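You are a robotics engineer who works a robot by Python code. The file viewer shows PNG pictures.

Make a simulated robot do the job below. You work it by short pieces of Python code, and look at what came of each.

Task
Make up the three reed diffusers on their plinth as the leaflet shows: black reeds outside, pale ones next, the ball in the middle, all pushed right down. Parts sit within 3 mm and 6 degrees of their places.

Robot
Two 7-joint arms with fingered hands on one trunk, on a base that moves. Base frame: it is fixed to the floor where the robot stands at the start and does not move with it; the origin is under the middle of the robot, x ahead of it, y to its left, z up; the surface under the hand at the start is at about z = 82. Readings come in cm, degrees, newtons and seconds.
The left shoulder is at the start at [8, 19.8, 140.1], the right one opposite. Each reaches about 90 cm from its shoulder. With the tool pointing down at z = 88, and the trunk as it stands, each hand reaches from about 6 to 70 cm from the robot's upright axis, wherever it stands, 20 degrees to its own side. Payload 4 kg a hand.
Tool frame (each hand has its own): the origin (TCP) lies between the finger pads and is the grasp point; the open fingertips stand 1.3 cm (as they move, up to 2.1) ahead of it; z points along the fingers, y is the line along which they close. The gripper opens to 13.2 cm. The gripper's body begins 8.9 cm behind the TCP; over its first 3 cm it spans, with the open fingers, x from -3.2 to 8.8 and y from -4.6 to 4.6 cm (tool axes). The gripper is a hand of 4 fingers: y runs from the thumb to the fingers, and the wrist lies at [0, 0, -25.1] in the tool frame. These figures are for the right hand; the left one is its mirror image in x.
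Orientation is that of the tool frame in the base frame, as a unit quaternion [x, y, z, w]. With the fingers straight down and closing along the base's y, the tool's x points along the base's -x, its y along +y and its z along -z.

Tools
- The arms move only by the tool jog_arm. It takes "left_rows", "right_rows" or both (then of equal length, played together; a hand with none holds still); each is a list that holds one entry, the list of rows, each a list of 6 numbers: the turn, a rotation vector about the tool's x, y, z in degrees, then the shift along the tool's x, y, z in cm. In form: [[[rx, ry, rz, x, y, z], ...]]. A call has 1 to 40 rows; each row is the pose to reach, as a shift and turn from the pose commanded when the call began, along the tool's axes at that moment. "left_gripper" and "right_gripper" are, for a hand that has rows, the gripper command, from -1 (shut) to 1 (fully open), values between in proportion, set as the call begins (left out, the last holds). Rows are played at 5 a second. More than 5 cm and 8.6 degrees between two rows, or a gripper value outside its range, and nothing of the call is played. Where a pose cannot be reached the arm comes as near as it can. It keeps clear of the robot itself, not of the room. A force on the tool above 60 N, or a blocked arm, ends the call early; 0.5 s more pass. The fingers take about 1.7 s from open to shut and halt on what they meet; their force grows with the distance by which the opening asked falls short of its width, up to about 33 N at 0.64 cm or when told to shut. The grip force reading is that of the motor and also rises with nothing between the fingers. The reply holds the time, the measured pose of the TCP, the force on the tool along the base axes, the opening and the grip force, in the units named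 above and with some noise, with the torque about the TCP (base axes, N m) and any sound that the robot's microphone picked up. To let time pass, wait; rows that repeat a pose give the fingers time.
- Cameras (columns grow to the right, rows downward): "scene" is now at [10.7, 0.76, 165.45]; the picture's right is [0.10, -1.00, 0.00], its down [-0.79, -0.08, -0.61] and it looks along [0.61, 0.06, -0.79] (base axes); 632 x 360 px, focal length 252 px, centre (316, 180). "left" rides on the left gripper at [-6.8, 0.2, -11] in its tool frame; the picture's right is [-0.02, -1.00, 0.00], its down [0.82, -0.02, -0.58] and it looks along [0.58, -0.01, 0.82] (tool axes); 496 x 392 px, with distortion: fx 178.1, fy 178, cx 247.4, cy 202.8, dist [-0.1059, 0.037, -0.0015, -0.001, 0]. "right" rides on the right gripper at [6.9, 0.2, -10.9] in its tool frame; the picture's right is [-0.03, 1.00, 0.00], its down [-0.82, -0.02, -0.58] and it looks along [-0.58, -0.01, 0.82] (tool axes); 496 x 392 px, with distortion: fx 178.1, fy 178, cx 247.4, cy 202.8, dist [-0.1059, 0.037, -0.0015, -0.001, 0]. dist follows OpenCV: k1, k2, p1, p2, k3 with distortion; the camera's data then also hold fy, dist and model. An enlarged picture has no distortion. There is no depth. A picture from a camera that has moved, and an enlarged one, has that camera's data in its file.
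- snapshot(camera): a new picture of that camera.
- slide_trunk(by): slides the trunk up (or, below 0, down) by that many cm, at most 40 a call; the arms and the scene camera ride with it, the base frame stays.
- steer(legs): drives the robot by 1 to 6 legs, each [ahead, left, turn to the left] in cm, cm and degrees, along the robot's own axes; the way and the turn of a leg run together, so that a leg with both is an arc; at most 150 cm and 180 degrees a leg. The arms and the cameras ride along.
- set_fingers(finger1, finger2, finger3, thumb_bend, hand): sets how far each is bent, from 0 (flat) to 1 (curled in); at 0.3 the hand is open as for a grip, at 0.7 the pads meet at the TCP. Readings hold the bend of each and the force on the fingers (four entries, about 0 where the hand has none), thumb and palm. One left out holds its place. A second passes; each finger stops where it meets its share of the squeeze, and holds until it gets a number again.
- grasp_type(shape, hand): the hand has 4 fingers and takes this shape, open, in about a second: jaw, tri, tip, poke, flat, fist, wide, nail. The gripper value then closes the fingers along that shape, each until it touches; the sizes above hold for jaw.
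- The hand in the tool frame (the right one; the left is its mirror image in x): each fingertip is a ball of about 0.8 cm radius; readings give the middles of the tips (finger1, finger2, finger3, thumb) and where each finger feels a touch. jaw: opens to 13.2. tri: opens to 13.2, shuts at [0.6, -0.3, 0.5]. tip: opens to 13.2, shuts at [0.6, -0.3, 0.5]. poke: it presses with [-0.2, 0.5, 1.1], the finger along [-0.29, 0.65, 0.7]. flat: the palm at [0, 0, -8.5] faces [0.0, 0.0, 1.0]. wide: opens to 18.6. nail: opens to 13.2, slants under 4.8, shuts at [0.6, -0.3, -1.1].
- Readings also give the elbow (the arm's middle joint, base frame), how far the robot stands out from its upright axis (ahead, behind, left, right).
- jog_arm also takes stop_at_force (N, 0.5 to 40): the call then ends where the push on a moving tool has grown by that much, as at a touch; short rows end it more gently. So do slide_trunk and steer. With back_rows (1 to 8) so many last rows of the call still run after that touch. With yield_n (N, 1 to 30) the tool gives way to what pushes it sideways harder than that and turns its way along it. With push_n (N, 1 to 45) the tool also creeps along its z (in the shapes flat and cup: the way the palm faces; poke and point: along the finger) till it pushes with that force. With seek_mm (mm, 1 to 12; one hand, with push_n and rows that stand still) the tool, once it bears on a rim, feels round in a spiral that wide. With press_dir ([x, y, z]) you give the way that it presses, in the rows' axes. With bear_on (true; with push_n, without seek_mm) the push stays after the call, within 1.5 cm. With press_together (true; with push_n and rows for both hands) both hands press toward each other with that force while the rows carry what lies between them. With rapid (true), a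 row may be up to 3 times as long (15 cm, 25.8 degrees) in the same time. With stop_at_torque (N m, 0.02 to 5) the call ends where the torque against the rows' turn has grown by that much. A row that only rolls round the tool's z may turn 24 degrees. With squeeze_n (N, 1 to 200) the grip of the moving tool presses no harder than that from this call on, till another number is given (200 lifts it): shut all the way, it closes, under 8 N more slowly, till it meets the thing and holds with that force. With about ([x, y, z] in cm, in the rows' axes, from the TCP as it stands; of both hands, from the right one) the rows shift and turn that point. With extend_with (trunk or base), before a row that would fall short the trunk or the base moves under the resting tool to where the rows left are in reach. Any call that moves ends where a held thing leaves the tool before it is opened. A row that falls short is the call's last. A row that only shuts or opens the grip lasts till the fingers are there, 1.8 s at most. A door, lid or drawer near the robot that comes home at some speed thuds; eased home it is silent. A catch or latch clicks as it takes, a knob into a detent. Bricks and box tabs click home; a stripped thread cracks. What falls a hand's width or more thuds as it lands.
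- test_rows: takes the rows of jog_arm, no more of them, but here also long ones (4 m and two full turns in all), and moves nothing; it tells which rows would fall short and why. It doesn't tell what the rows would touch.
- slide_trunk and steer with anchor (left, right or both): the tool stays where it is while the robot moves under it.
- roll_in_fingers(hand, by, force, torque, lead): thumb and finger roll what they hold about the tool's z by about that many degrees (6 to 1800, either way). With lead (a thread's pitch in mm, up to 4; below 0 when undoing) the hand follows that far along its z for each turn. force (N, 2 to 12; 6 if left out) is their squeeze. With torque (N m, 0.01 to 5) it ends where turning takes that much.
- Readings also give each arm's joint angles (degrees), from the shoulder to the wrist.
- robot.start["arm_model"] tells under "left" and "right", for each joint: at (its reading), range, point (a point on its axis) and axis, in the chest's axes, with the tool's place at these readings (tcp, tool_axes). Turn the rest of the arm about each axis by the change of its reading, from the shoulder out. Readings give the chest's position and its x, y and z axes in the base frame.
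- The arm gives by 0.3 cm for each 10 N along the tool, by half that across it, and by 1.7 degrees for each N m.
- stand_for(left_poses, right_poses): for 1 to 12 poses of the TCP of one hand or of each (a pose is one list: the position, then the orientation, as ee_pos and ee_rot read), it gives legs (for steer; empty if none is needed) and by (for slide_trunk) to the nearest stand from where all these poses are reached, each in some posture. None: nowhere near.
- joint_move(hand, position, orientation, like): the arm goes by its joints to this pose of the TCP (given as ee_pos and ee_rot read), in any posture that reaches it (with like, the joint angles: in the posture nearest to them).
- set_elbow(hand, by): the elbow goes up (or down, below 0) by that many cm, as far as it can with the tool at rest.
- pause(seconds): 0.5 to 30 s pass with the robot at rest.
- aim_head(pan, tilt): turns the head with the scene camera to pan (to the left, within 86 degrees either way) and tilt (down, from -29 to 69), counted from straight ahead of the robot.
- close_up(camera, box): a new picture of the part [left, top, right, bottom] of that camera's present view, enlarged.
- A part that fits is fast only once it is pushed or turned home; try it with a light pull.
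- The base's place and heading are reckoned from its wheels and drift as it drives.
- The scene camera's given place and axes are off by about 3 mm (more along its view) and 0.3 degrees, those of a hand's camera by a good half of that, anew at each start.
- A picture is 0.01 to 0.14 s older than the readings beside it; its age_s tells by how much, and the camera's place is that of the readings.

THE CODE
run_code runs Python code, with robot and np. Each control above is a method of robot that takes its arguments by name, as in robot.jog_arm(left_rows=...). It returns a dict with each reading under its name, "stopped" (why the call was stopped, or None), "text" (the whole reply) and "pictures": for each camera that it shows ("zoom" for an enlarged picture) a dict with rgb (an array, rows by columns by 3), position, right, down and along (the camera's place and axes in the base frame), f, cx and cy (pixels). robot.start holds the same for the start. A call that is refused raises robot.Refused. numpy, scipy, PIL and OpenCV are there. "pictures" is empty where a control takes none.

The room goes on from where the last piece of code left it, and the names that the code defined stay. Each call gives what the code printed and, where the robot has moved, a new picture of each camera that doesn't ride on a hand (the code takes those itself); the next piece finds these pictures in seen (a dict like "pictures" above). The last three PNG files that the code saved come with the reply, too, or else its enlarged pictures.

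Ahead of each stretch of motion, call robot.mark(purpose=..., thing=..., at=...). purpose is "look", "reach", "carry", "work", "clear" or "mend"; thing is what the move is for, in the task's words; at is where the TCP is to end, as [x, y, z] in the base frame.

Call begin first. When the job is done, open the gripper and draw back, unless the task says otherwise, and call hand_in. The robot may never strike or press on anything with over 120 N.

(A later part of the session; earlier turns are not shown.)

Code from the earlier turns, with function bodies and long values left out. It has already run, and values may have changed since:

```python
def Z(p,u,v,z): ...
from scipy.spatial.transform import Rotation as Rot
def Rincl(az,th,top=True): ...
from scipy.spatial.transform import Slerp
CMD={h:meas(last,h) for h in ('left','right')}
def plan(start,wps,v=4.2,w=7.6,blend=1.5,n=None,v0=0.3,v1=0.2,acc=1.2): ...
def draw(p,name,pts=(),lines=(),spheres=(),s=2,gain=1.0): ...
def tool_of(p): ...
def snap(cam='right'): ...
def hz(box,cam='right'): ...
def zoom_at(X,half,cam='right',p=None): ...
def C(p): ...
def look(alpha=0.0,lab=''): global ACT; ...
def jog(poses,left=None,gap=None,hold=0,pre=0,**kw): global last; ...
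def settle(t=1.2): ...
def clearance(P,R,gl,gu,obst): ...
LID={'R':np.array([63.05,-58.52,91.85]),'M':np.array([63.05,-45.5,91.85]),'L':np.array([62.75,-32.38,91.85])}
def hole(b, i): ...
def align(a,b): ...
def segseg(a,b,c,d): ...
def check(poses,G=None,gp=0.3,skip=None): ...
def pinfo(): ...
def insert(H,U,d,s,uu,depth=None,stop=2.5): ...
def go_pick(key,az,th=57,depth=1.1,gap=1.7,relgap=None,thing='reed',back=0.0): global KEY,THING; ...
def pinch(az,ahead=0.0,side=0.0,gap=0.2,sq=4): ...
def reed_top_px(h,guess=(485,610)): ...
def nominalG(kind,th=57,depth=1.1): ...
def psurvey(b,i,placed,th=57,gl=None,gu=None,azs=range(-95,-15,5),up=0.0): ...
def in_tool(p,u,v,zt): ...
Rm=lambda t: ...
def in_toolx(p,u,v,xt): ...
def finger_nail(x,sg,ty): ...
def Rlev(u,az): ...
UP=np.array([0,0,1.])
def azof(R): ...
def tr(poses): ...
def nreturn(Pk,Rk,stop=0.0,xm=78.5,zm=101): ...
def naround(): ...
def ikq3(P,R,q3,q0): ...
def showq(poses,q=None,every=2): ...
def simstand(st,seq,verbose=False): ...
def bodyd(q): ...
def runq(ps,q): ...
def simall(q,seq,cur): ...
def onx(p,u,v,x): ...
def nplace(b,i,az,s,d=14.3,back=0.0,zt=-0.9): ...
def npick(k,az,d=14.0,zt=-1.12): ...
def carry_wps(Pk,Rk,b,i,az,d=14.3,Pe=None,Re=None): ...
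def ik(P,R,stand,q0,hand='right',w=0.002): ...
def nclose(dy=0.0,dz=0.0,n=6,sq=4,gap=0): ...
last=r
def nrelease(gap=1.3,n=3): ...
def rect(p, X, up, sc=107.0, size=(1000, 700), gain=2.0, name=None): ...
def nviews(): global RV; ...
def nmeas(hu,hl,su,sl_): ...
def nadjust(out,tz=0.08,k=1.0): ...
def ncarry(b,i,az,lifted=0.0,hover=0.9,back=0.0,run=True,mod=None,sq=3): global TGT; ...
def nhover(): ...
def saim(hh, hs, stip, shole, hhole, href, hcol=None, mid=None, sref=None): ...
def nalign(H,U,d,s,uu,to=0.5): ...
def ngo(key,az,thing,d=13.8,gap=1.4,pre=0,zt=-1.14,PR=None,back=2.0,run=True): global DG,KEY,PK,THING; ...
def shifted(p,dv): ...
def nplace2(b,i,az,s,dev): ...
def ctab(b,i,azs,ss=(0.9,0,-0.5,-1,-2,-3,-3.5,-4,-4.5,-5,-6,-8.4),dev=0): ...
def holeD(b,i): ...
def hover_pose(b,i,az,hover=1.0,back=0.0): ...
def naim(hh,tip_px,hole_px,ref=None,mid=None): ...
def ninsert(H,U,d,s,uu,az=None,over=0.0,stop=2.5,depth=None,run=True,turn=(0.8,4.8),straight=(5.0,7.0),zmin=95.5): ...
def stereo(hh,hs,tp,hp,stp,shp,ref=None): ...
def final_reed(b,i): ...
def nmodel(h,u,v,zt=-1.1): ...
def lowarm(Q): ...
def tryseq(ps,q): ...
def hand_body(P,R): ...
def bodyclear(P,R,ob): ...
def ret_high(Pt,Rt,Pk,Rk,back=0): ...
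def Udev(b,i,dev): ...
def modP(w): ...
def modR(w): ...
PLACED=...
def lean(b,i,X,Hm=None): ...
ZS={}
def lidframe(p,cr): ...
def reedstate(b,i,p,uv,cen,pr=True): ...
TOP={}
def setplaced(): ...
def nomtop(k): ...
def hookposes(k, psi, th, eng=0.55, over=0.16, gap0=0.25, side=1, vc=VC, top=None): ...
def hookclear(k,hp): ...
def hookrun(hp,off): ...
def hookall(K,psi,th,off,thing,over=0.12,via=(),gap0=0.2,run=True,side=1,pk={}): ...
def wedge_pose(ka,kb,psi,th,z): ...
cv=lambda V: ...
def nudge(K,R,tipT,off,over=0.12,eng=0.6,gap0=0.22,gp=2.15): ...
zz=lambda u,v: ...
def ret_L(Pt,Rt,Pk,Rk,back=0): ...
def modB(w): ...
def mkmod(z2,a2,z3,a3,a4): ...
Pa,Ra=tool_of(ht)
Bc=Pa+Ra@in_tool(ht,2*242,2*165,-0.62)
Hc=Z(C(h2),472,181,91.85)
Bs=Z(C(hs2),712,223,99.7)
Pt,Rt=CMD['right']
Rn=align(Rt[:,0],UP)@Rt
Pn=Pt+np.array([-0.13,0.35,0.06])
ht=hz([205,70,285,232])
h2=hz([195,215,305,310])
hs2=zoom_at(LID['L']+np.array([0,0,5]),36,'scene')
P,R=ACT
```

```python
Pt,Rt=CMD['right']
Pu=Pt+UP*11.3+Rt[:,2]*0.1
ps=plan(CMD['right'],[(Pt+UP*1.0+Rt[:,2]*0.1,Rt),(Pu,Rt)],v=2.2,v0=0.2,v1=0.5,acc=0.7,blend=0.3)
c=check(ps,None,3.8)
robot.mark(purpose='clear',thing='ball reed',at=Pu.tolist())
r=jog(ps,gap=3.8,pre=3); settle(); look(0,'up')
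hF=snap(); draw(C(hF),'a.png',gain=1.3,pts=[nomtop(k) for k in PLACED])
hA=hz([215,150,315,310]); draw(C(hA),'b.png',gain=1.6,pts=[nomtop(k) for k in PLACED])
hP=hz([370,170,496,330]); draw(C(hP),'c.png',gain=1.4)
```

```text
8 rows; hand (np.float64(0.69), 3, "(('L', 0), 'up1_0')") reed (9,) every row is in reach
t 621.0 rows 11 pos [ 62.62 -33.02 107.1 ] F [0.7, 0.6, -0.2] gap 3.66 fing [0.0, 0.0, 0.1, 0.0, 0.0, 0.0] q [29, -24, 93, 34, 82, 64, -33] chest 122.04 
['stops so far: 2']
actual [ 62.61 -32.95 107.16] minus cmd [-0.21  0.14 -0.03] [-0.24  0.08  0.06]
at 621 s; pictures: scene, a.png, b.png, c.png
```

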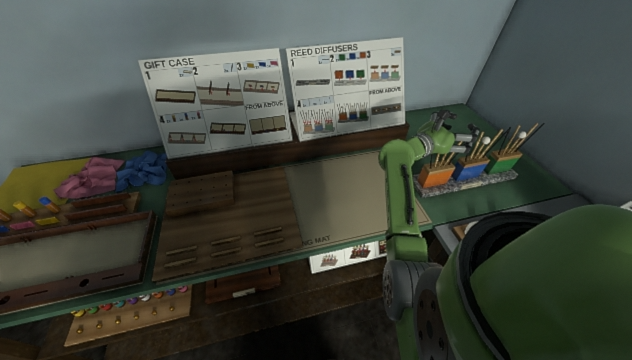

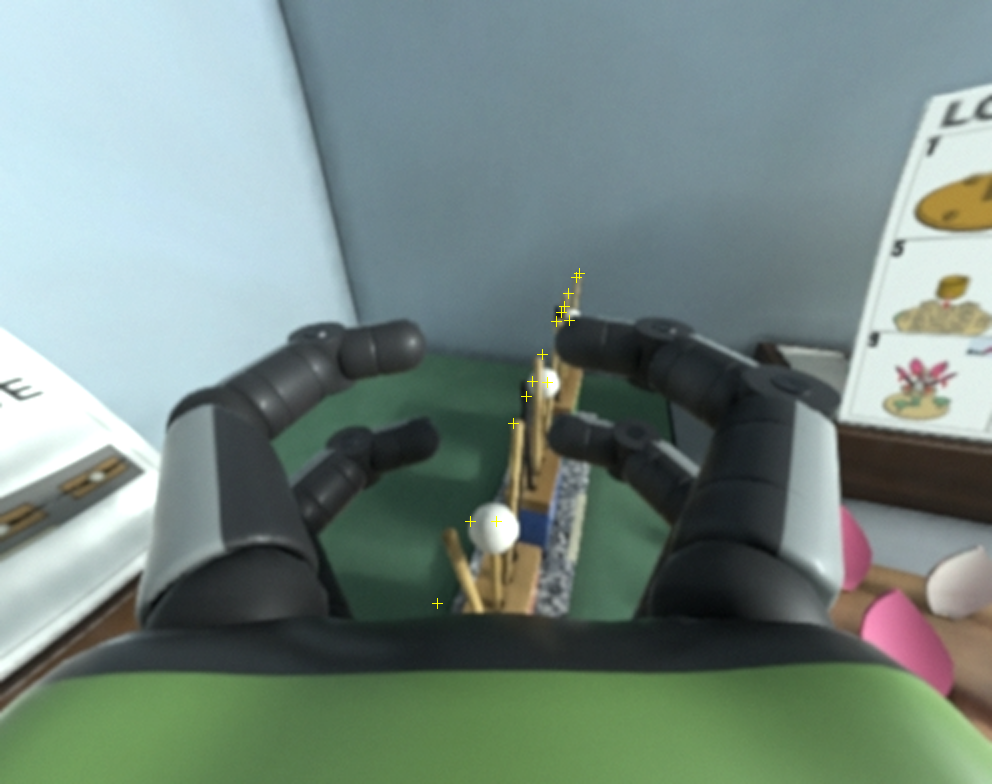

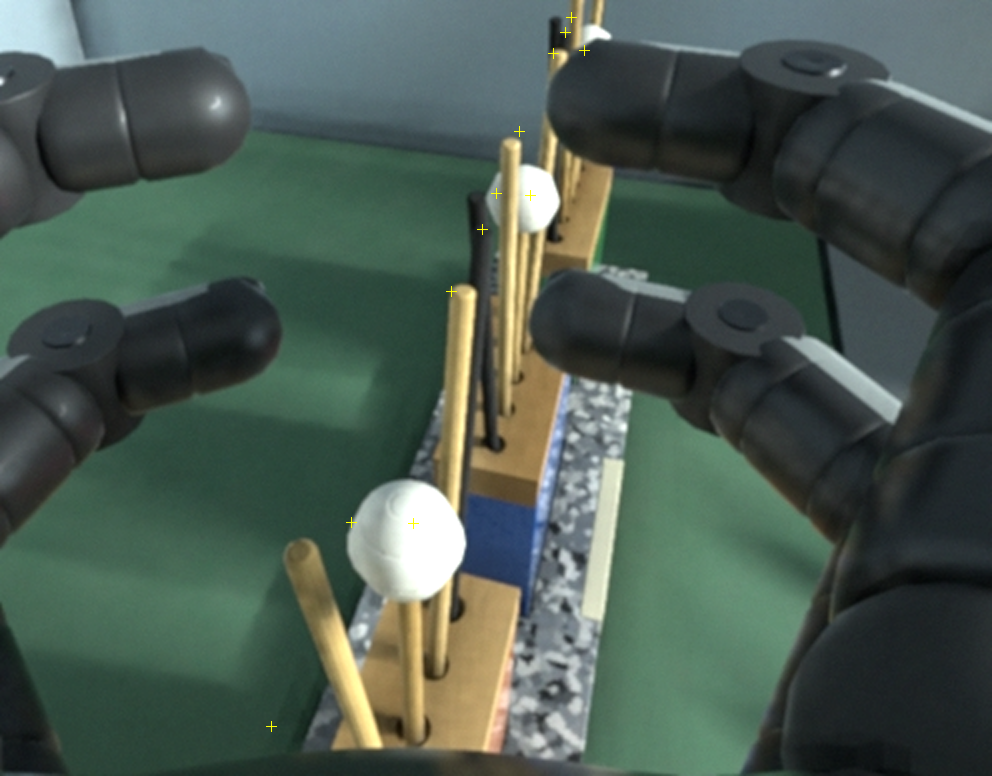

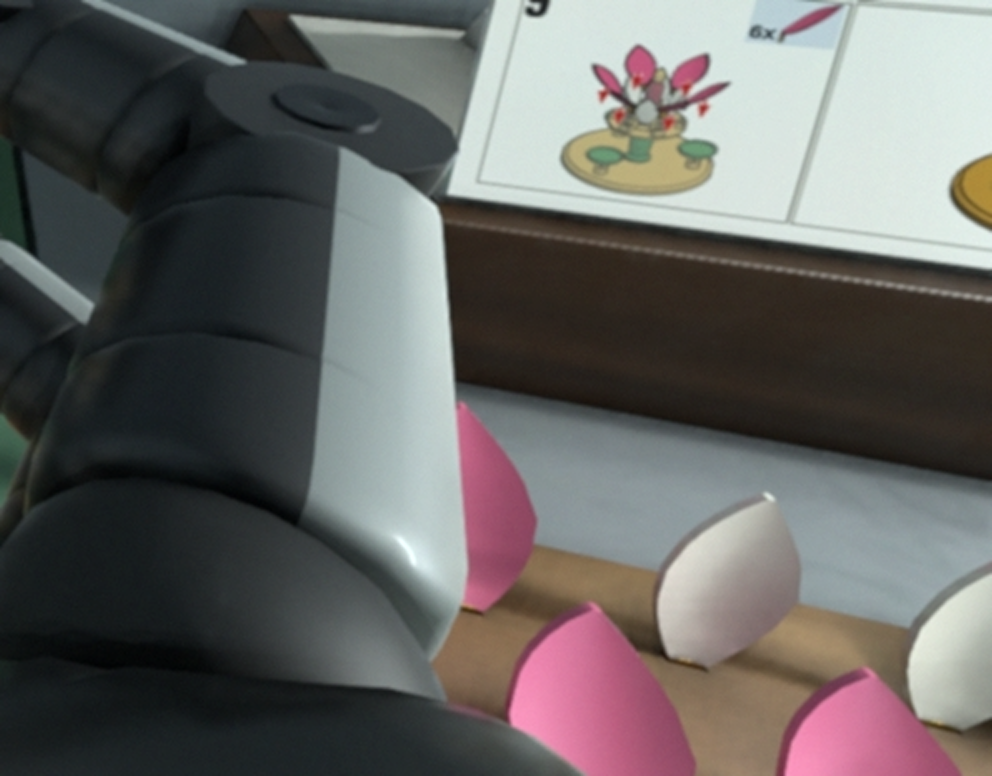

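```python
hB=hz([215,240,285,315]); draw(C(hB),'a.png',gain=1.6)
p0=snap('scene'); ZS['L']=zoom_at(LID['L']+np.array([0,0,5.6]),42,'scene',p=p0); draw(C(ZS['L']),'c.png',gain=1.5)
```

```text
at 621 s; pictures: a.png, c.png
```

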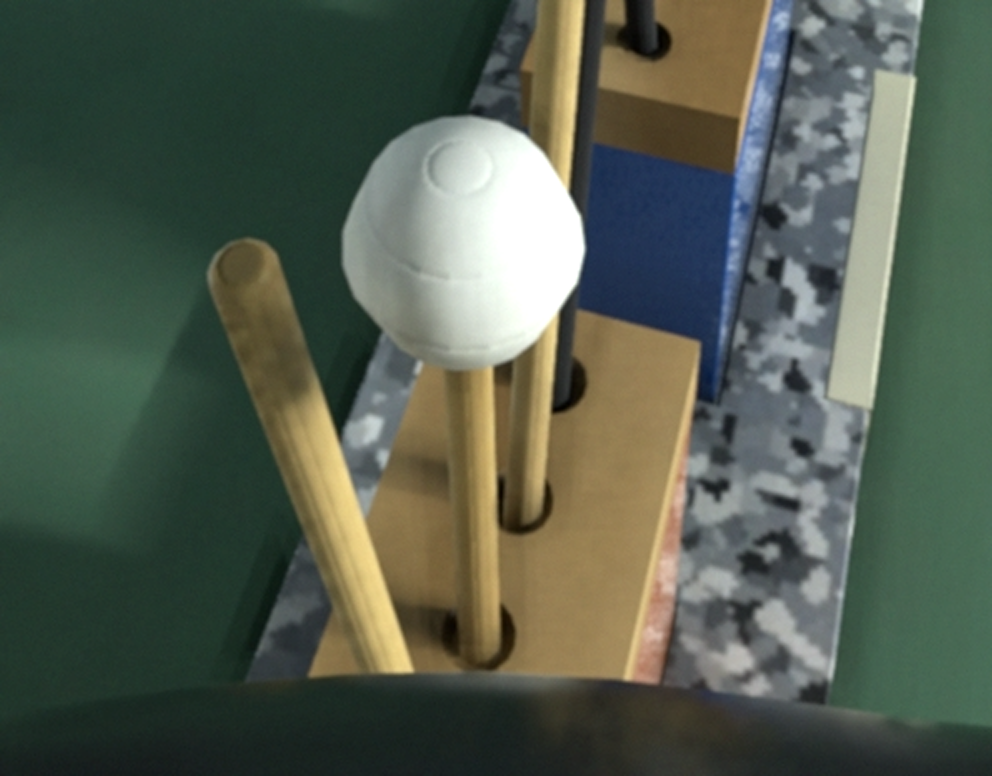

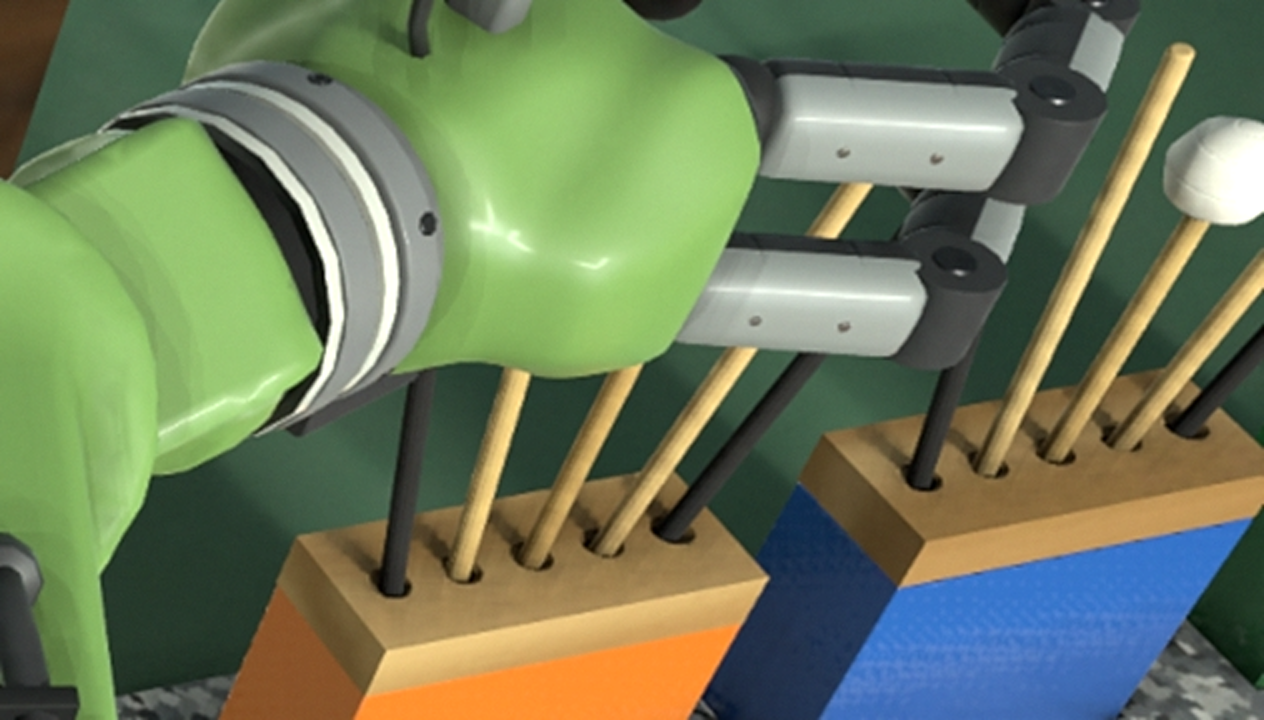

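```python
cenL=Z(C(hB),478,635,91.85); print(cenL-LID['L'],Z(C(hB),700,344,91.85)+np.array([1.77-0.05,4.59+0.02,0])-LID['L'])
TOP[('L',1)]=reedstate('L',1,hB,(243,265),cenL); TOP[('L',0)]=reedstate('L',0,hB,(463,243),cenL); reedstate('L',-1,hA,(463,292),cenL); setplaced()
cen=lidframe(ZS['L'],[(298,537),(386,650),(768,577)]); cen=lidframe(ZS['L'],[(824,435),(922,542),(1272,470)])
```

```text
[0.08 0.27 0.  ] [0.03 0.31 0.  ]
L 1 top [ 62.93 -29.24 103.35] angle off 2.5 foot off [-0.24 -0.13] |0.27|
L 0 top [ 62.45 -32.32  99.7 ] angle off 0.8 foot off [ 0.01 -0.04] |0.04|
L -1 top [ 62.25 -35.69 103.36] angle off 1.9 foot off [0.16 0.11] |0.20|
 lid [ 62.53 -32.49  91.85] size 3.54 9.19 az 90.4
 lid [ 62.84 -45.54  91.85] size 3.53 9.02 az 91.3
at 621 s; pictures: none, as the robot has not moved
```

```python
print(last['right_fingertips'])
Pt,Rt=CMD['right']; OFFR=(tool_of(hB)[0]-Pt)-(cenL-LID['L']); print(OFFR)
p1,p2,c=nudge(('L',1),Rt,np.array([-1.8,-2.66,-1.03]),OFFR,over=0.05,gp=3.7,gap0=0.25)
if c[0]>0.3 and c[2]:
    robot.mark(purpose='reach',thing='pale reed',at=p1[-1][0].tolist()); r=jog(p1)
    robot.mark(purpose='work',thing='pale reed',at=p2[3][0].tolist()); r=jog(p2,stop_at_force=3); settle(); look(0,'up')
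    hB=hz([205,190,305,315]); draw(C(hB),'a.png',gain=1.6,pts=[nomtop(k) for k in PLACED])
```

```text
[[1.77, 2.75, -1.09], [-1.82, 2.63, -1.07], [-1.79, -2.73, -1.1], [1.87, -2.67, -0.95]]
[-0.29 -0.13 -0.03]
15 rows; hand (np.float64(1.28), 5, "(('L', 2), 'up-1_0')") reed (9,) every row is in reach
own 0.22 (4.58, "('L', 2)") [-0.65 -0.54  0.12]
[ 25. -29.  93.  37.  79.  68. -32.] 6.79137138661891e-05 9.77431218080541
t 622.5 rows 6 pos [ 61.71 -30.2  104.32] F [-0.6, -0.6, -0.1] gap 3.67 fing [0.0, 0.0, 0.0, 0.0, 0.1, 0.0] q [25, -29, 92, 38, 78, 68, -30] chest 121.79 
['stops so far: 2']
t 624.9 rows 9 pos [ 61.49 -30.4  106.53] F [0.4, 0.5, 0.0] gap 3.67 fing [0.0, 0.1, 0.0, 0.0, 0.0, 0.0] q [26, -29, 93, 40, 80, 68, -36] chest 121.49 
['stops so far: 2']
actual [ 61.45 -30.31 106.74] minus cmd [-0.31  0.06  0.02] [-0.17  0.15  0.03]
at 625 s; pictures: scene, a.png
```

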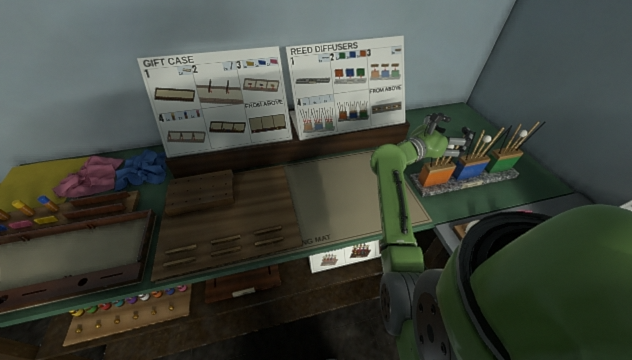

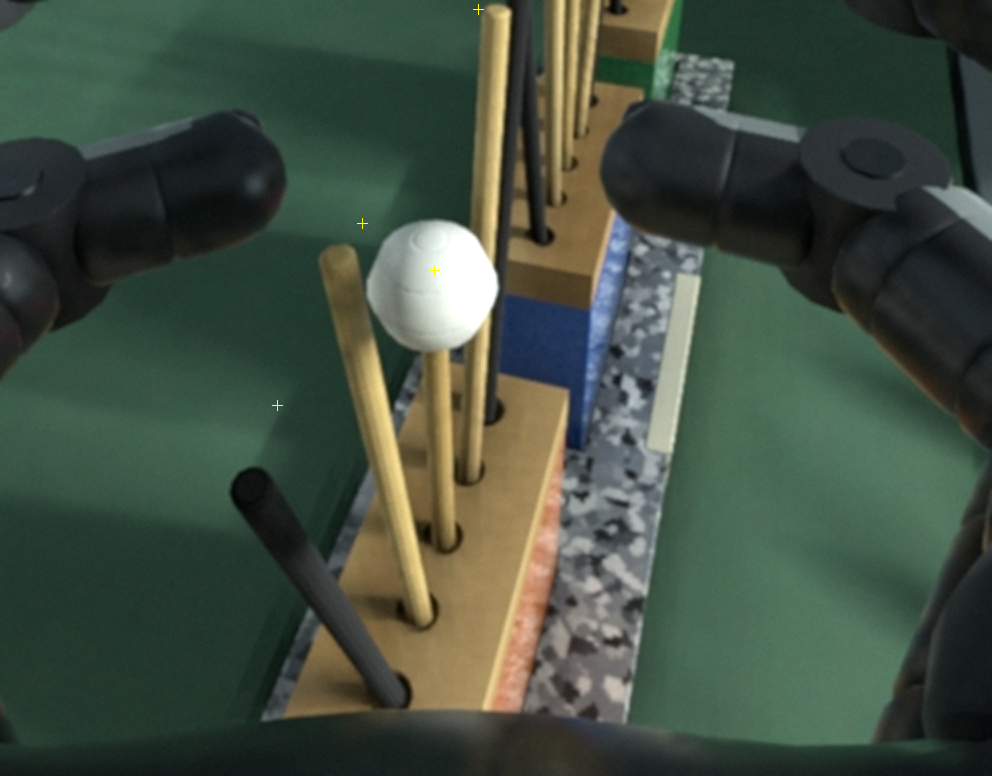

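```python
cenL=Z(C(hB),443,536,91.85); print(cenL-LID['L'],Z(C(hB),569,391,91.85)+np.array([1.77-0.05,4.59+0.02,0])-LID['L'])
for i,uv in {2:(251,486),1:(337,257),0:(432,286),-1:(496,13)}.items(): TOP[('L',i)]=reedstate('L',i,hB,uv,cenL)
setplaced()
```

```text
[-0.02  0.22  0.  ] [-0.08  0.27  0.  ]
L 2 top [ 62.37 -26.09 102.86] angle off 3.2 foot off [ 0.05 -0.35] |0.36|
L 1 top [ 62.61 -29.19 103.35] angle off 1.8 foot off [-0.07 -0.16] |0.17|
L 0 top [ 62.47 -32.34  99.7 ] angle off 0.6 foot off [ 0.   -0.01] |0.01|
L -1 top [ 62.24 -35.57 103.38] angle off 1.6 foot off [0.17 0.04] |0.17|
at 625 s; pictures: none, as the robot has not moved
```

```python
p0=snap('scene')
ZS['M']=zoom_at(LID['M']+np.array([0,0,5.6]),42,'scene',p=p0); draw(C(ZS['M']),'b.png',gain=1.5)
ZS['R']=zoom_at(LID['R']+np.array([0,-1,5.8]),40,'scene',p=p0); draw(C(ZS['R']),'c.png',gain=1.5)
```

```text
at 625 s; pictures: b.png, c.png
```

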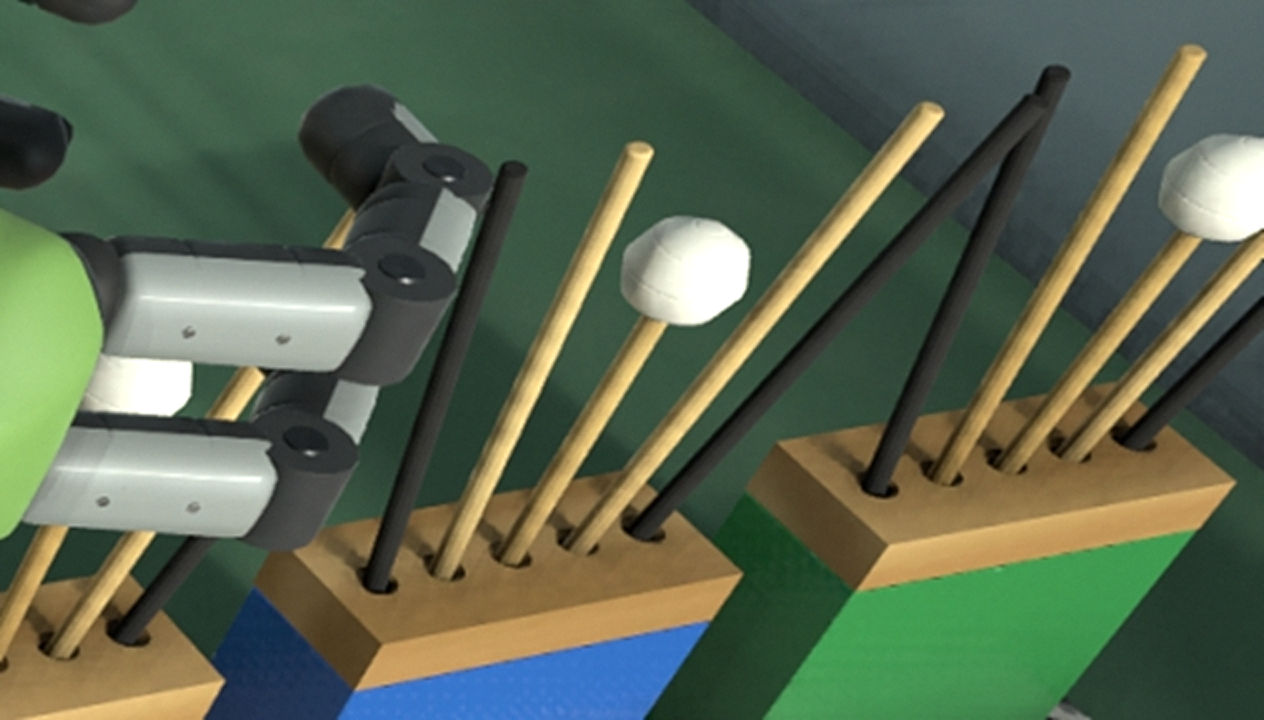

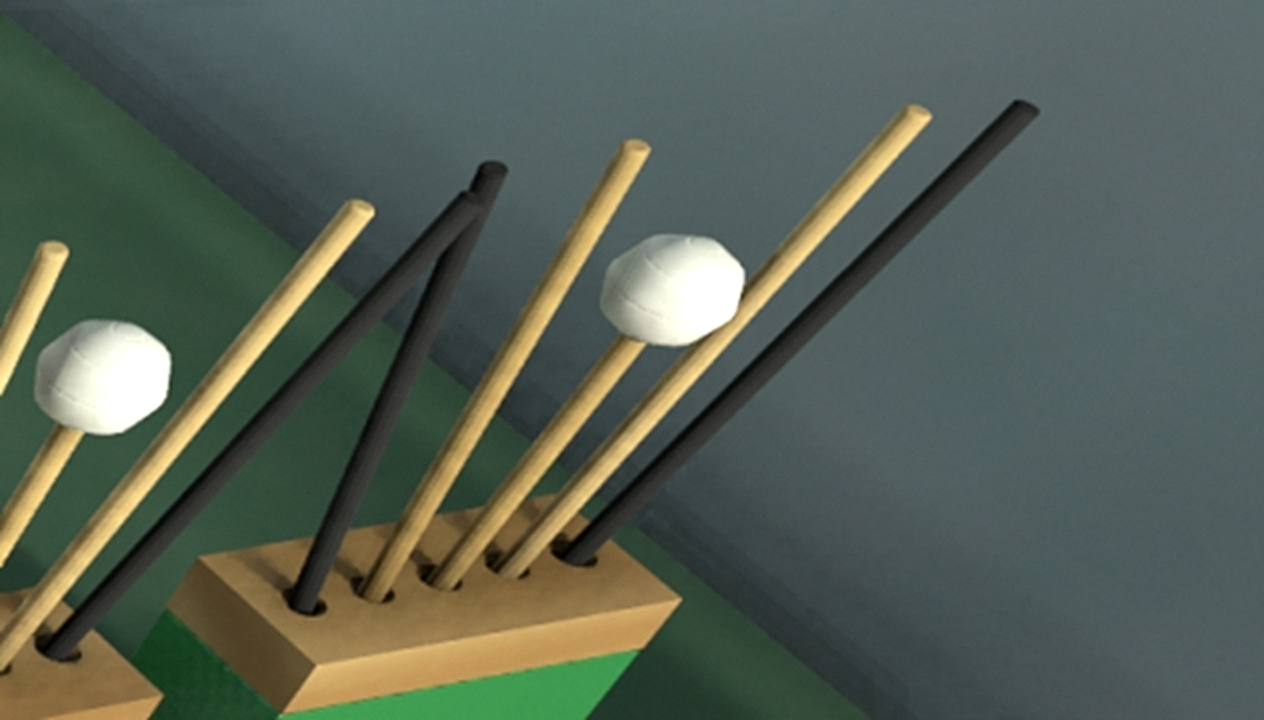

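```python
cen=lidframe(ZS['R'],[(200,557),(317,665),(682,600)])
for i,uv in {2:(492,167),1:(635,146),0:(672,289),-1:(917,111),-2:(1024,106)}.items(): TOP[('R',i)]=reedstate('R',i,ZS['R'],uv,cen)
cen=lidframe(ZS['M'],[(281,538),(382,646),(742,573)])
for i,uv in {2:(513,168),1:(638,149),0:(685,270),-1:(929,109),-2:(1036,101)}.items(): TOP[('M',i)]=reedstate('M',i,ZS['M'],uv,cen)
setplaced()
```

```text
lid [ 62.88 -58.75  91.85] size 3.58 9.19 az 89.7
R 2 top [ 63.28 -52.58 103.05] angle off 2.3 foot off [-0.28 -0.01] |0.28|
R 1 top [ 62.88 -55.29 103.37] angle off 1.1 foot off [-0.04 -0.08] |0.09|
R 0 top [ 62.52 -58.48  99.7 ] angle off 1.5 foot off [0.13 0.02] |0.13|
R -1 top [ 62.6  -61.64 103.37] angle off 1.5 foot off [0.1 0.1] |0.14|
R -2 top [ 62.67 -64.58 102.98] angle off 2.0 foot off [0.07 0.18] |0.19|
 lid [ 62.78 -45.67  91.85] size 3.57 9.23 az 91.2
M 2 top [ 62.97 -39.69 103.08] angle off 1.5 foot off [-0.18  0.03] |0.19|
M 1 top [ 62.67 -42.16 103.34] angle off 1.9 foot off [ 0.   -0.19] |0.19|
M 0 top [ 62.76 -45.44  99.7 ] angle off 0.1 foot off [0.03 0.03] |0.04|
M -1 top [ 62.45 -48.74 103.35] angle off 1.9 foot off [0.15 0.13] |0.20|
M -2 top [ 62.61 -51.69 102.95] angle off 2.2 foot off [0.08 0.22] |0.23|
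at 625 s; pictures: none, as the robot has not moved
```

```python
Pt,Rt=CMD['right']; OFFR=np.array([-0.25,0.08,0.0])-np.array([0.0,0.1,0])
for az,roll in ((-28,22),(-35,20)):
    lf=np.array([-np.sin(np.radians(az)),np.cos(np.radians(az)),0]); R=Rlev(UP*np.cos(np.radians(roll))+lf*np.sin(np.radians(roll)),az)
    TT=np.array([-1.8,-2.68,-1.05]); hp=nomtop(('L',2))
    H,U=hole('L',2); X0=TOP[('L',2)]; dv=(hp-X0)*np.array([1,1,0]); dv/=np.linalg.norm(dv); u=(X0-(H-U*0.8)); u/=np.linalg.norm(u); n=dv-u*(dv@u); n/=np.linalg.norm(n)
    A=X0-u*0.6-n*1.35-R@TT-OFFR
    p1=plan(CMD['right'],[((Pt+A)/2*np.array([1,1,0])+UP*107.2,Slerp([0,1],Rot.from_matrix([Rt,R]))(0.55).as_matrix()),(A+UP*2.0,R),(A,R)],v=3,w=7,blend=0.6,acc=0.9,v1=0.25)
    c=check([(P+OFFR,R_) for P,R_ in p1],None,3.7); Q,e,bd=runq(p1,np.array(last['right_joint angles'])); print(az,np.round(Q[::3]).astype(int).tolist(),round(e,2),round(bd,1),round(lowarm(Q).min(),1),min(bodyclear(P+OFFR,R_,PLACED) for P,R_ in p1))
    ob={k:v for k,v in PLACED.items() if k!=('L',2)}; print(clearance(A+OFFR+n*1.25,R,3.7,3.7,ob))
    if az==-28: keep=(p1,c,bd,R,A)
```

```text
11 rows; hand (np.float64(0.1), 9, "(('L', 2), 'up-1_0')") reed (9,) right hand would fall short: row 8, 9, 10, 11 (row 8: joint 5 at its end (1 is at the shoulder); short by 0.4 cm and 5.0 degrees; another posture of the arm reaches the last pose; with extend_with the robot looks for a place from which the rows are in reach)
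-28 [[26, -30, 92, 40, 80, 65, -33], [31, -44, 93, 54, 94, 42, -39], [42, -52, 93, 63, 154, 16, -91], [42, -54, 93, 61, 162, 11, -100]] 2.32 3.9 108.7 (6.59, "('L', 2)")
(np.float64(2.0), ('L', 1), 'up1_0')
10 rows; hand (np.float64(0.1), 8, "(('L', 2), 'up-1_0')") reed (9,) every row is in reach
-35 [[26, -30, 92, 40, 80, 65, -33], [31, -44, 93, 54, 95, 43, -41], [41, -53, 93, 64, 142, 19, -81], [43, -54, 93, 62, 162, 13, -99]] 0.14 3.8 109.1 (6.6, "('L', 2)")
(np.float64(2.12), ('L', 1), 'up-1_0')
at 625 s; pictures: scene
```

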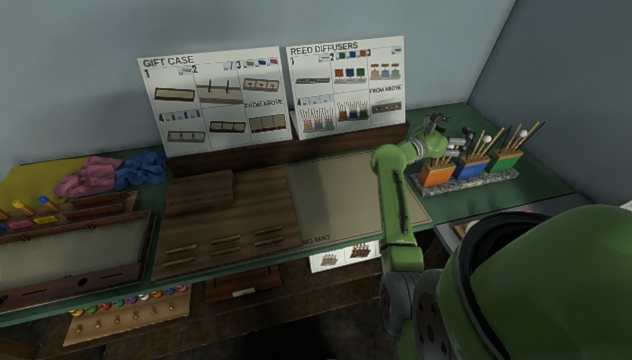

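```python
def pushplan(K,R,off,over=0.15,eng=0.6,gap0=0.3,vo=0.92):
    H,U=hole(*K); Hm=H-U*0.8; X0=TOP[K]; X1=nomtop(K); dv=(X1-X0)*np.array([1,1,0]); dv/=np.linalg.norm(dv); X1=X1+dv*over; vc=np.array([-1.8,-0.08,-1.1])
    def at(X,g):
        u=(X-Hm)/np.linalg.norm(X-Hm); n=np.cross(u,R[:,1]); n/=np.linalg.norm(n); n*=np.sign(n@R[:,2]); return X-u*eng-n*(vo+g)-R@vc-off
    return at(X0,gap0),at(X1,0),at(X1,0.55)
for az,th in ((-72,0),(-78,0),(-84,0),(-78,8)):
    R=Rincl(az,th); A,B,Cc=pushplan(('L',2),R,OFFR)
    p1=plan(CMD['right'],[(A+UP*2.5,R),(A,R)],v=2.0,w=6,blend=0.6,acc=0.7,v1=0.25)
    c=check([(P+OFFR,R_) for P,R_ in p1],None,-0.4); Q,e,bd=runq(p1,np.array(last['right_joint angles'])); print(az,th,np.round(Q[-1]).astype(int).tolist(),round(e,2),round(bd,1),np.round(A,2),np.round(B-A,2))
```

```text
6 rows; hand (np.float64(0.08), 4, "(('L', 2), 'up-1_0')") reed (9,) every row is in reach
-72 0 [19, -28, 88, 38, 73, 75, -30] 0.0 10.2 [ 62.53 -26.18 103.77] [ 0.18 -1.07  0.33]
6 rows; hand (np.float64(0.08), 4, "(('L', 2), 'up-1_0')") reed (9,) every row is in reach
-78 0 [18, -20, 85, 33, 68, 84, -32] 0.0 10.4 [ 62.53 -26.17 103.77] [ 0.15 -1.08  0.34]
6 rows; hand (np.float64(0.09), 4, "(('L', 2), 'up-1_0')") reed (9,) every row is in reach
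-84 0 [17, -12, 80, 29, 64, 93, -35] 0.0 10.7 [ 62.54 -26.16 103.76] [ 0.12 -1.08  0.34]
6 rows; hand (np.float64(0.08), 4, "(('L', 2), 'up-1_0')") reed (9,) every row is in reach
-78 8 [18, -20, 90, 32, 77, 86, -40] 0.0 10.4 [ 62.58 -26.41 103.6 ] [ 0.15 -1.08  0.34]
at 625 s; pictures: scene
```

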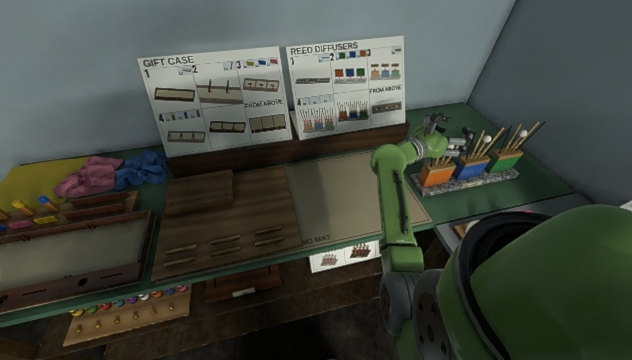

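```python
R=Rincl(-80,0); A,B,Cc=pushplan(('L',2),R,OFFR,gap0=0.55)
p1=plan(CMD['right'],[(A+UP*2.6+np.array([0,0.3,0]),R),(A,R)],v=2.0,w=6,blend=0.6,acc=0.7,v1=0.25)
c=check([(P+OFFR,R_) for P,R_ in p1],None,-0.4)
if c[0]>0.2 and c[2]:
    robot.mark(purpose='reach',thing='black reed',at=A.tolist()); r=jog(p1,gap=0.1); settle(); look(0,'A'); pinfo()
    hA=hz([205,170,295,310]); draw(C(hA),'a.png',gain=1.8,pts=[TOP[('L',2)],TOP[('L',1)],TOP[('L',0)]])
    p0=snap('scene'); ZS['L']=zoom_at(LID['L']+np.array([0,2,6.5]),42,'scene',p=p0); draw(C(ZS['L']),'c.png',gain=1.5,pts=[TOP[('L',2)]])
```

```text
7 rows; hand (np.float64(0.4), 5, "(('L', 2), 'up-1_0')") reed (9,) every row is in reach
t 626.8 rows 7 pos [ 62.18 -25.74 103.67] F [0.4, -0.4, -0.5] gap 0.0 fing [0.0, 0.1, 0.0, 0.1, 0.0, 0.0] q [17, -19, 84, 35, 67, 87, -36] chest 121.12 
['stops so far: 2']
actual [ 62.08 -25.84 103.75] minus cmd [-0.42  0.09  0.05] [-0.26  0.02  0.07]
tips [1.84, 0.66, -0.93] [1.89, -0.82, -0.89] ff [0.0, 0.1, 0.0, 0.1, 0.0, 0.0] grip 3.6 gap 0.0 []
at 627 s; pictures: scene, a.png, c.png
```

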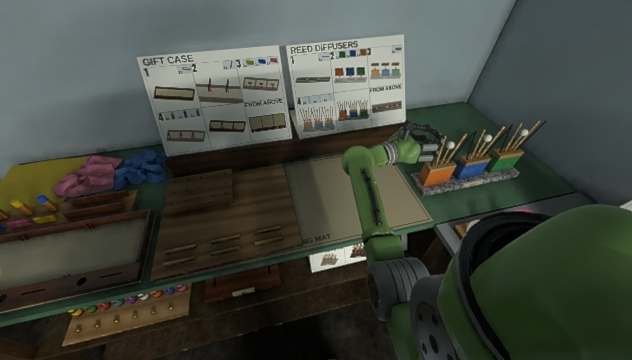

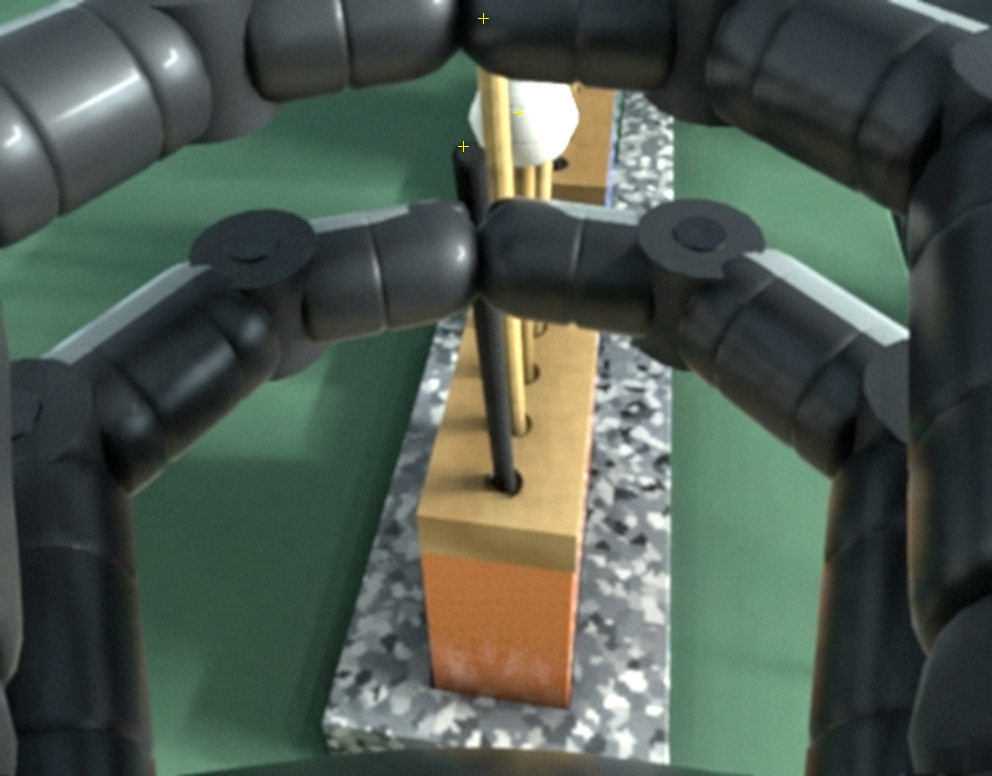

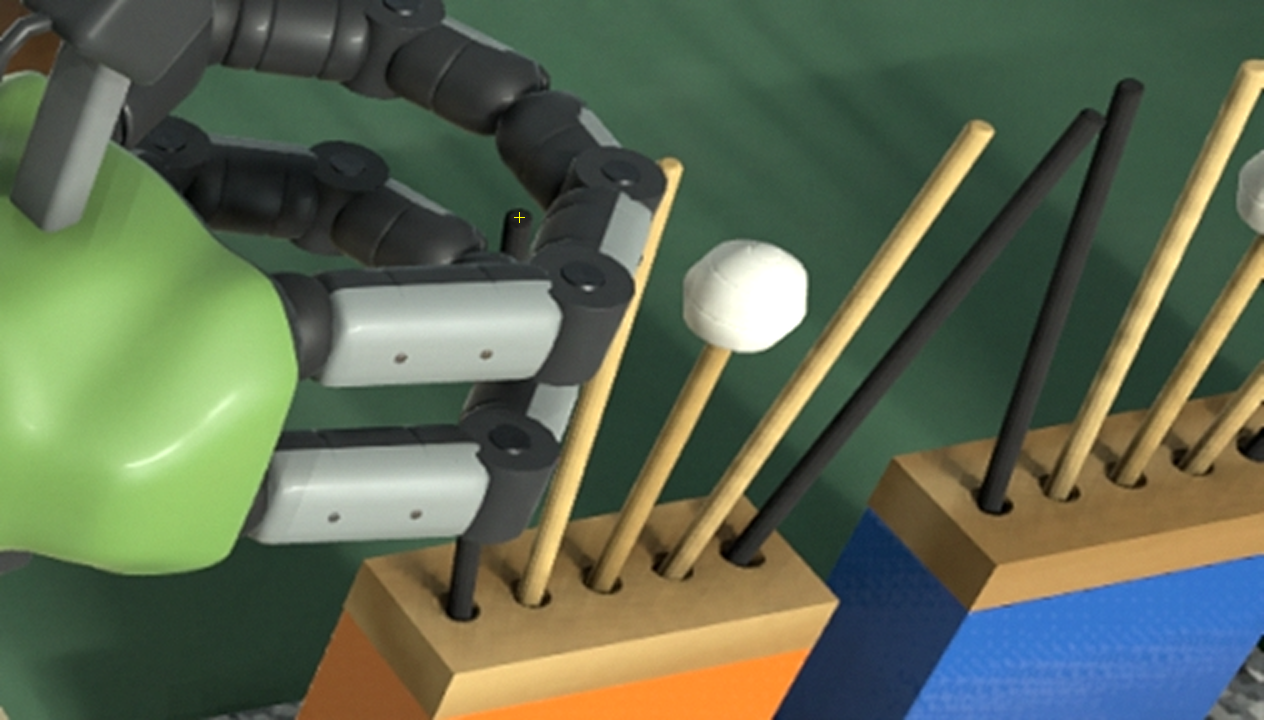

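```python
print(last['right_fingertips'])
a,b_=Z(C(hA),419,513,91.85),Z(C(hA),577,532,91.85); cenL=(a+b_)/2+np.array([0.05,-4.59,0]); print(a,b_,cenL-LID['L'])
X=reedstate('L',2,hA,(468,155),cenL); Pa,Ra=tool_of(hA); print('top in tool',Ra.T@(X+cenL-LID['L']-Pa))
cen=lidframe(ZS['L'],[(364,562),(455,676),(838,601)])
for i,uv in {2:(518,215),1:(667,164),0:(745,296),-1:(978,127),-2:(1091,116)}.items(): reedstate('L',i,ZS['L'],uv,cen)
OFFR=(Pa-CMD['right'][0])-(cenL-LID['L']); print(OFFR)
```

```text
[[1.84, 0.66, -0.93], [-1.85, 0.62, -0.86], [-1.73, -0.76, -0.99], [1.89, -0.82, -0.89]]
[ 64.09 -27.8   91.85] [ 60.57 -27.86  91.85] [-0.14  0.06  0.  ]
L 2 top [ 62.42 -26.02 102.82] angle off 3.5 foot off [ 0.02 -0.41] |0.41|
top in tool [-0.93 -0.18  0.15]
 lid [ 62.49 -32.44  91.85] size 3.57 9.19 az 90.8
L 2 top [ 62.46 -26.12 102.88] angle off 3.0 foot off [-0.   -0.33] |0.33|
L 1 top [ 62.68 -29.25 103.36] angle off 1.7 foot off [-0.11 -0.12] |0.16|
L 0 top [ 62.48 -32.44  99.7 ] angle off 0.0 foot off [-0.05  0.04] |0.06|
L -1 top [ 62.34 -35.81 103.34] angle off 2.1 foot off [0.11 0.18] |0.22|
L -2 top [ 62.57 -38.71 102.94] angle off 2.3 foot off [0.01 0.24] |0.24|
[-0.28  0.03  0.05]
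at 627 s; pictures: none, as the robot has not moved
```

```python
Pt,Rt=CMD['right']; B=Pt+np.array([0.12,-1.27,0.25]); Cc=B+np.array([0,0.65,0.1])
p2=plan(CMD['right'],[(Pt+np.array([0.12,-0.35,0.15]),Rt),(B,Rt)],n=6,blend=0.1); p2+=[p2[-1]]
p2+=plan(p2[-1],[(Cc,Rt),(Cc+np.array([0,0.5,2.8]),Rt)],v=1.2,v0=0.2,v1=0.4,acc=0.4,blend=0.2)
robot.mark(purpose='work',thing='black reed',at=B.tolist()); r=jog(p2,stop_at_force=3); settle(); look(0,'up')
hA=hz([205,170,295,310]); draw(C(hA),'a.png',gain=1.8,pts=[nomtop(('L',i)) for i in (2,1,0)])
p0=snap('scene'); ZS['L']=zoom_at(LID['L']+np.array([0,0,6]),42,'scene',p=p0); draw(C(ZS['L']),'c.png',gain=1.5,pts=[nomtop(('L',2))])
```

```text
t 630.0 rows 12 pos [ 62.43 -25.94 106.66] F [-0.8, 0.4, -0.2] gap 0.0 fing [0.0, 0.0, 0.0, 0.0, 0.1, 0.1] q [17, -18, 87, 36, 69, 87, -41] chest 121.12 
['stops so far: 2']
actual [ 62.41 -25.95 106.77] minus cmd [-0.21  0.1  -0.08] [-0.15  0.03  0.18]
at 630 s; pictures: scene, a.png, c.png
```

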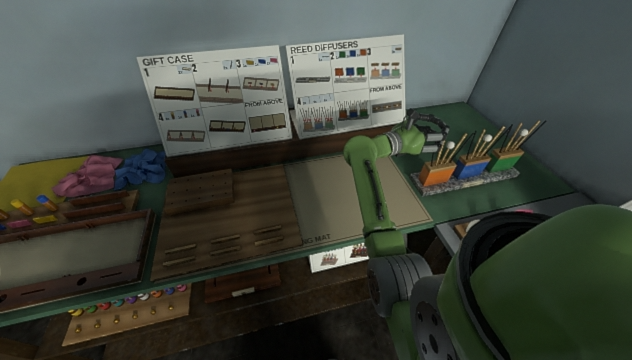

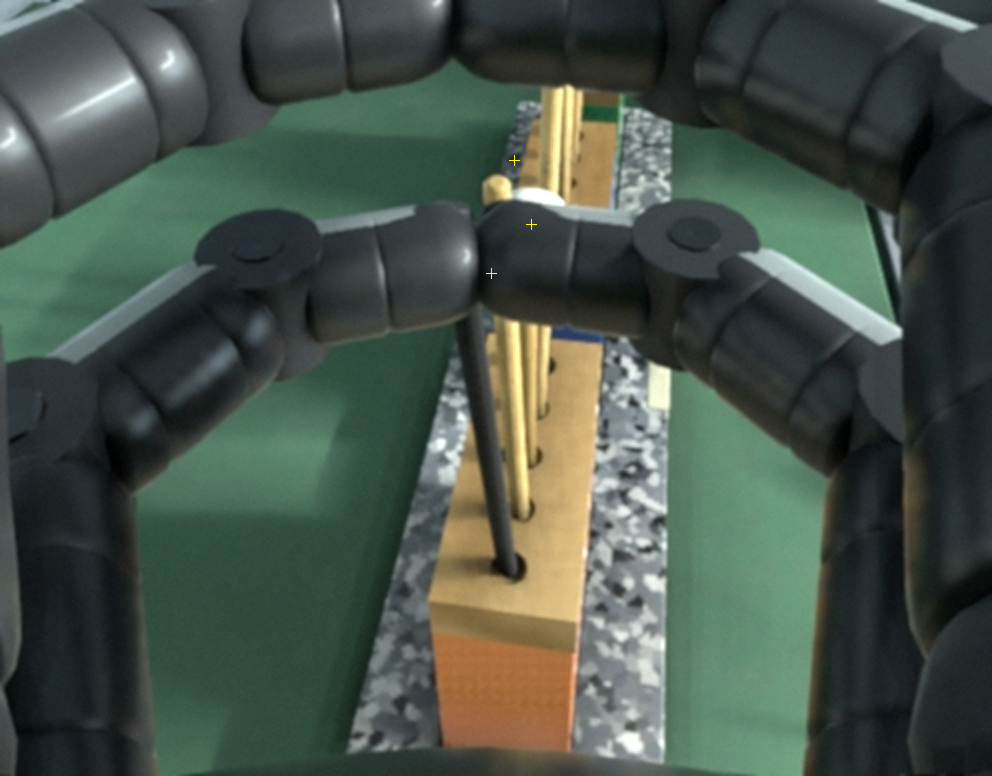

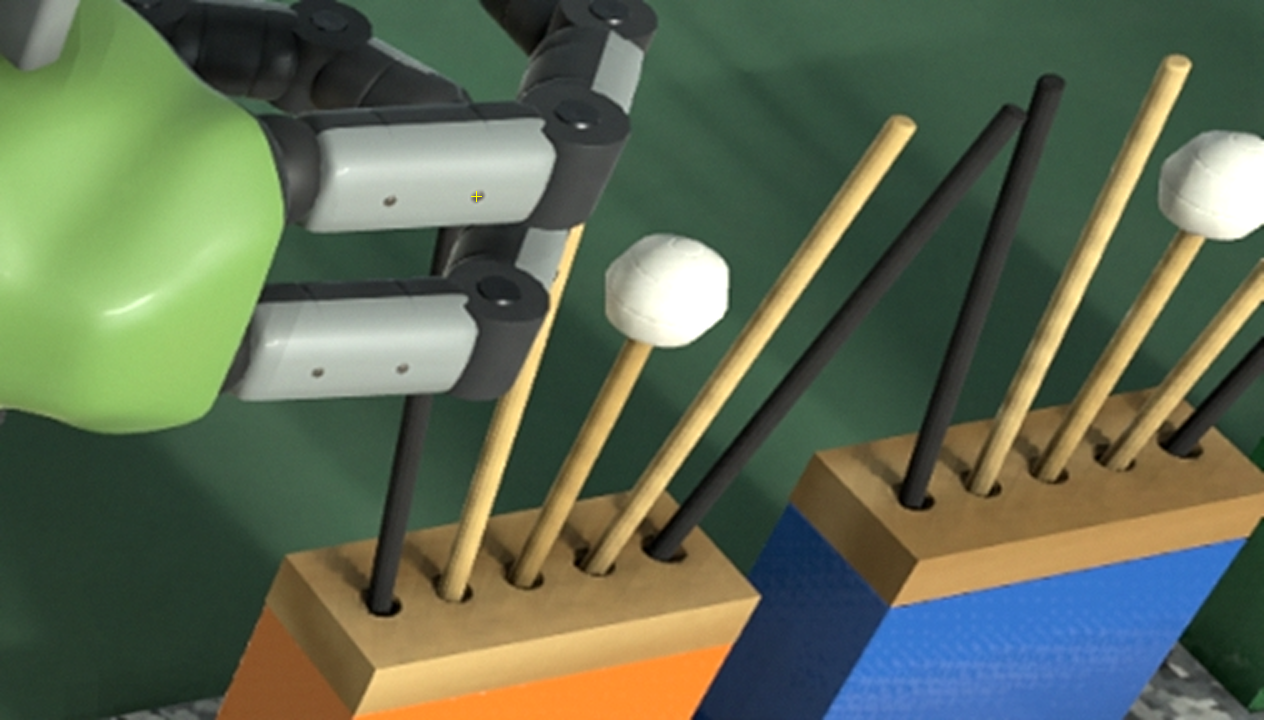

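```python
Pt,Rt=CMD['right']; Pe=np.array([60,-4,111.]); Re=Rincl(-80,6)
ps=plan(CMD['right'],[(Pt+np.array([0,4,1.5]),Rt),(Pe,Re)],v=3.5,blend=1.0,acc=1.0)
c=check(ps,None,4.0); Q,e,bd=runq(ps,np.array(last['right_joint angles'])); print(np.round(Q[::3]).astype(int).tolist(),round(e,2),round(bd,1))
if c[0]>0.4 and c[2] and bd>8.5:
    robot.mark(purpose='clear',thing='reed diffusers',at=Pe.tolist()); r=jog(ps,gap=13.2,hold=2); settle(); look(0,'back')
    hF=snap(); draw(C(hF),'a.png',gain=1.3)
    hs=hz([405,108,560,196],'scene'); draw(C(hs),'c.png',gain=1.4,pts=[nomtop(k) for k in PLACED])
```

```text
11 rows; hand (np.float64(2.56), 0, "(('L', 2), 'up1_0')") reed (9,) every row is in reach
[[16, -18, 85, 35, 68, 89, -39], [7, -20, 89, 36, 62, 101, -47], [-6, -19, 93, 33, 52, 120, -58], [-12, -15, 93, 31, 44, 130, -66]] 0.0 13.1
t 633.3 rows 13 pos [ 59.85  -3.87 110.98] F [-0.1, 0.5, -0.7] gap 13.09 fing [0.0, 0.1, 0.1, 0.0, 0.0, 0.0] q [-13, -14, 94, 32, 42, 132, -69] chest 121.23 
['stops so far: 2']
actual [ 59.85  -3.9  110.91] minus cmd [-0.15  0.1  -0.09] [-0.18 -0.15 -0.07]
at 633 s; pictures: scene, a.png, c.png
```

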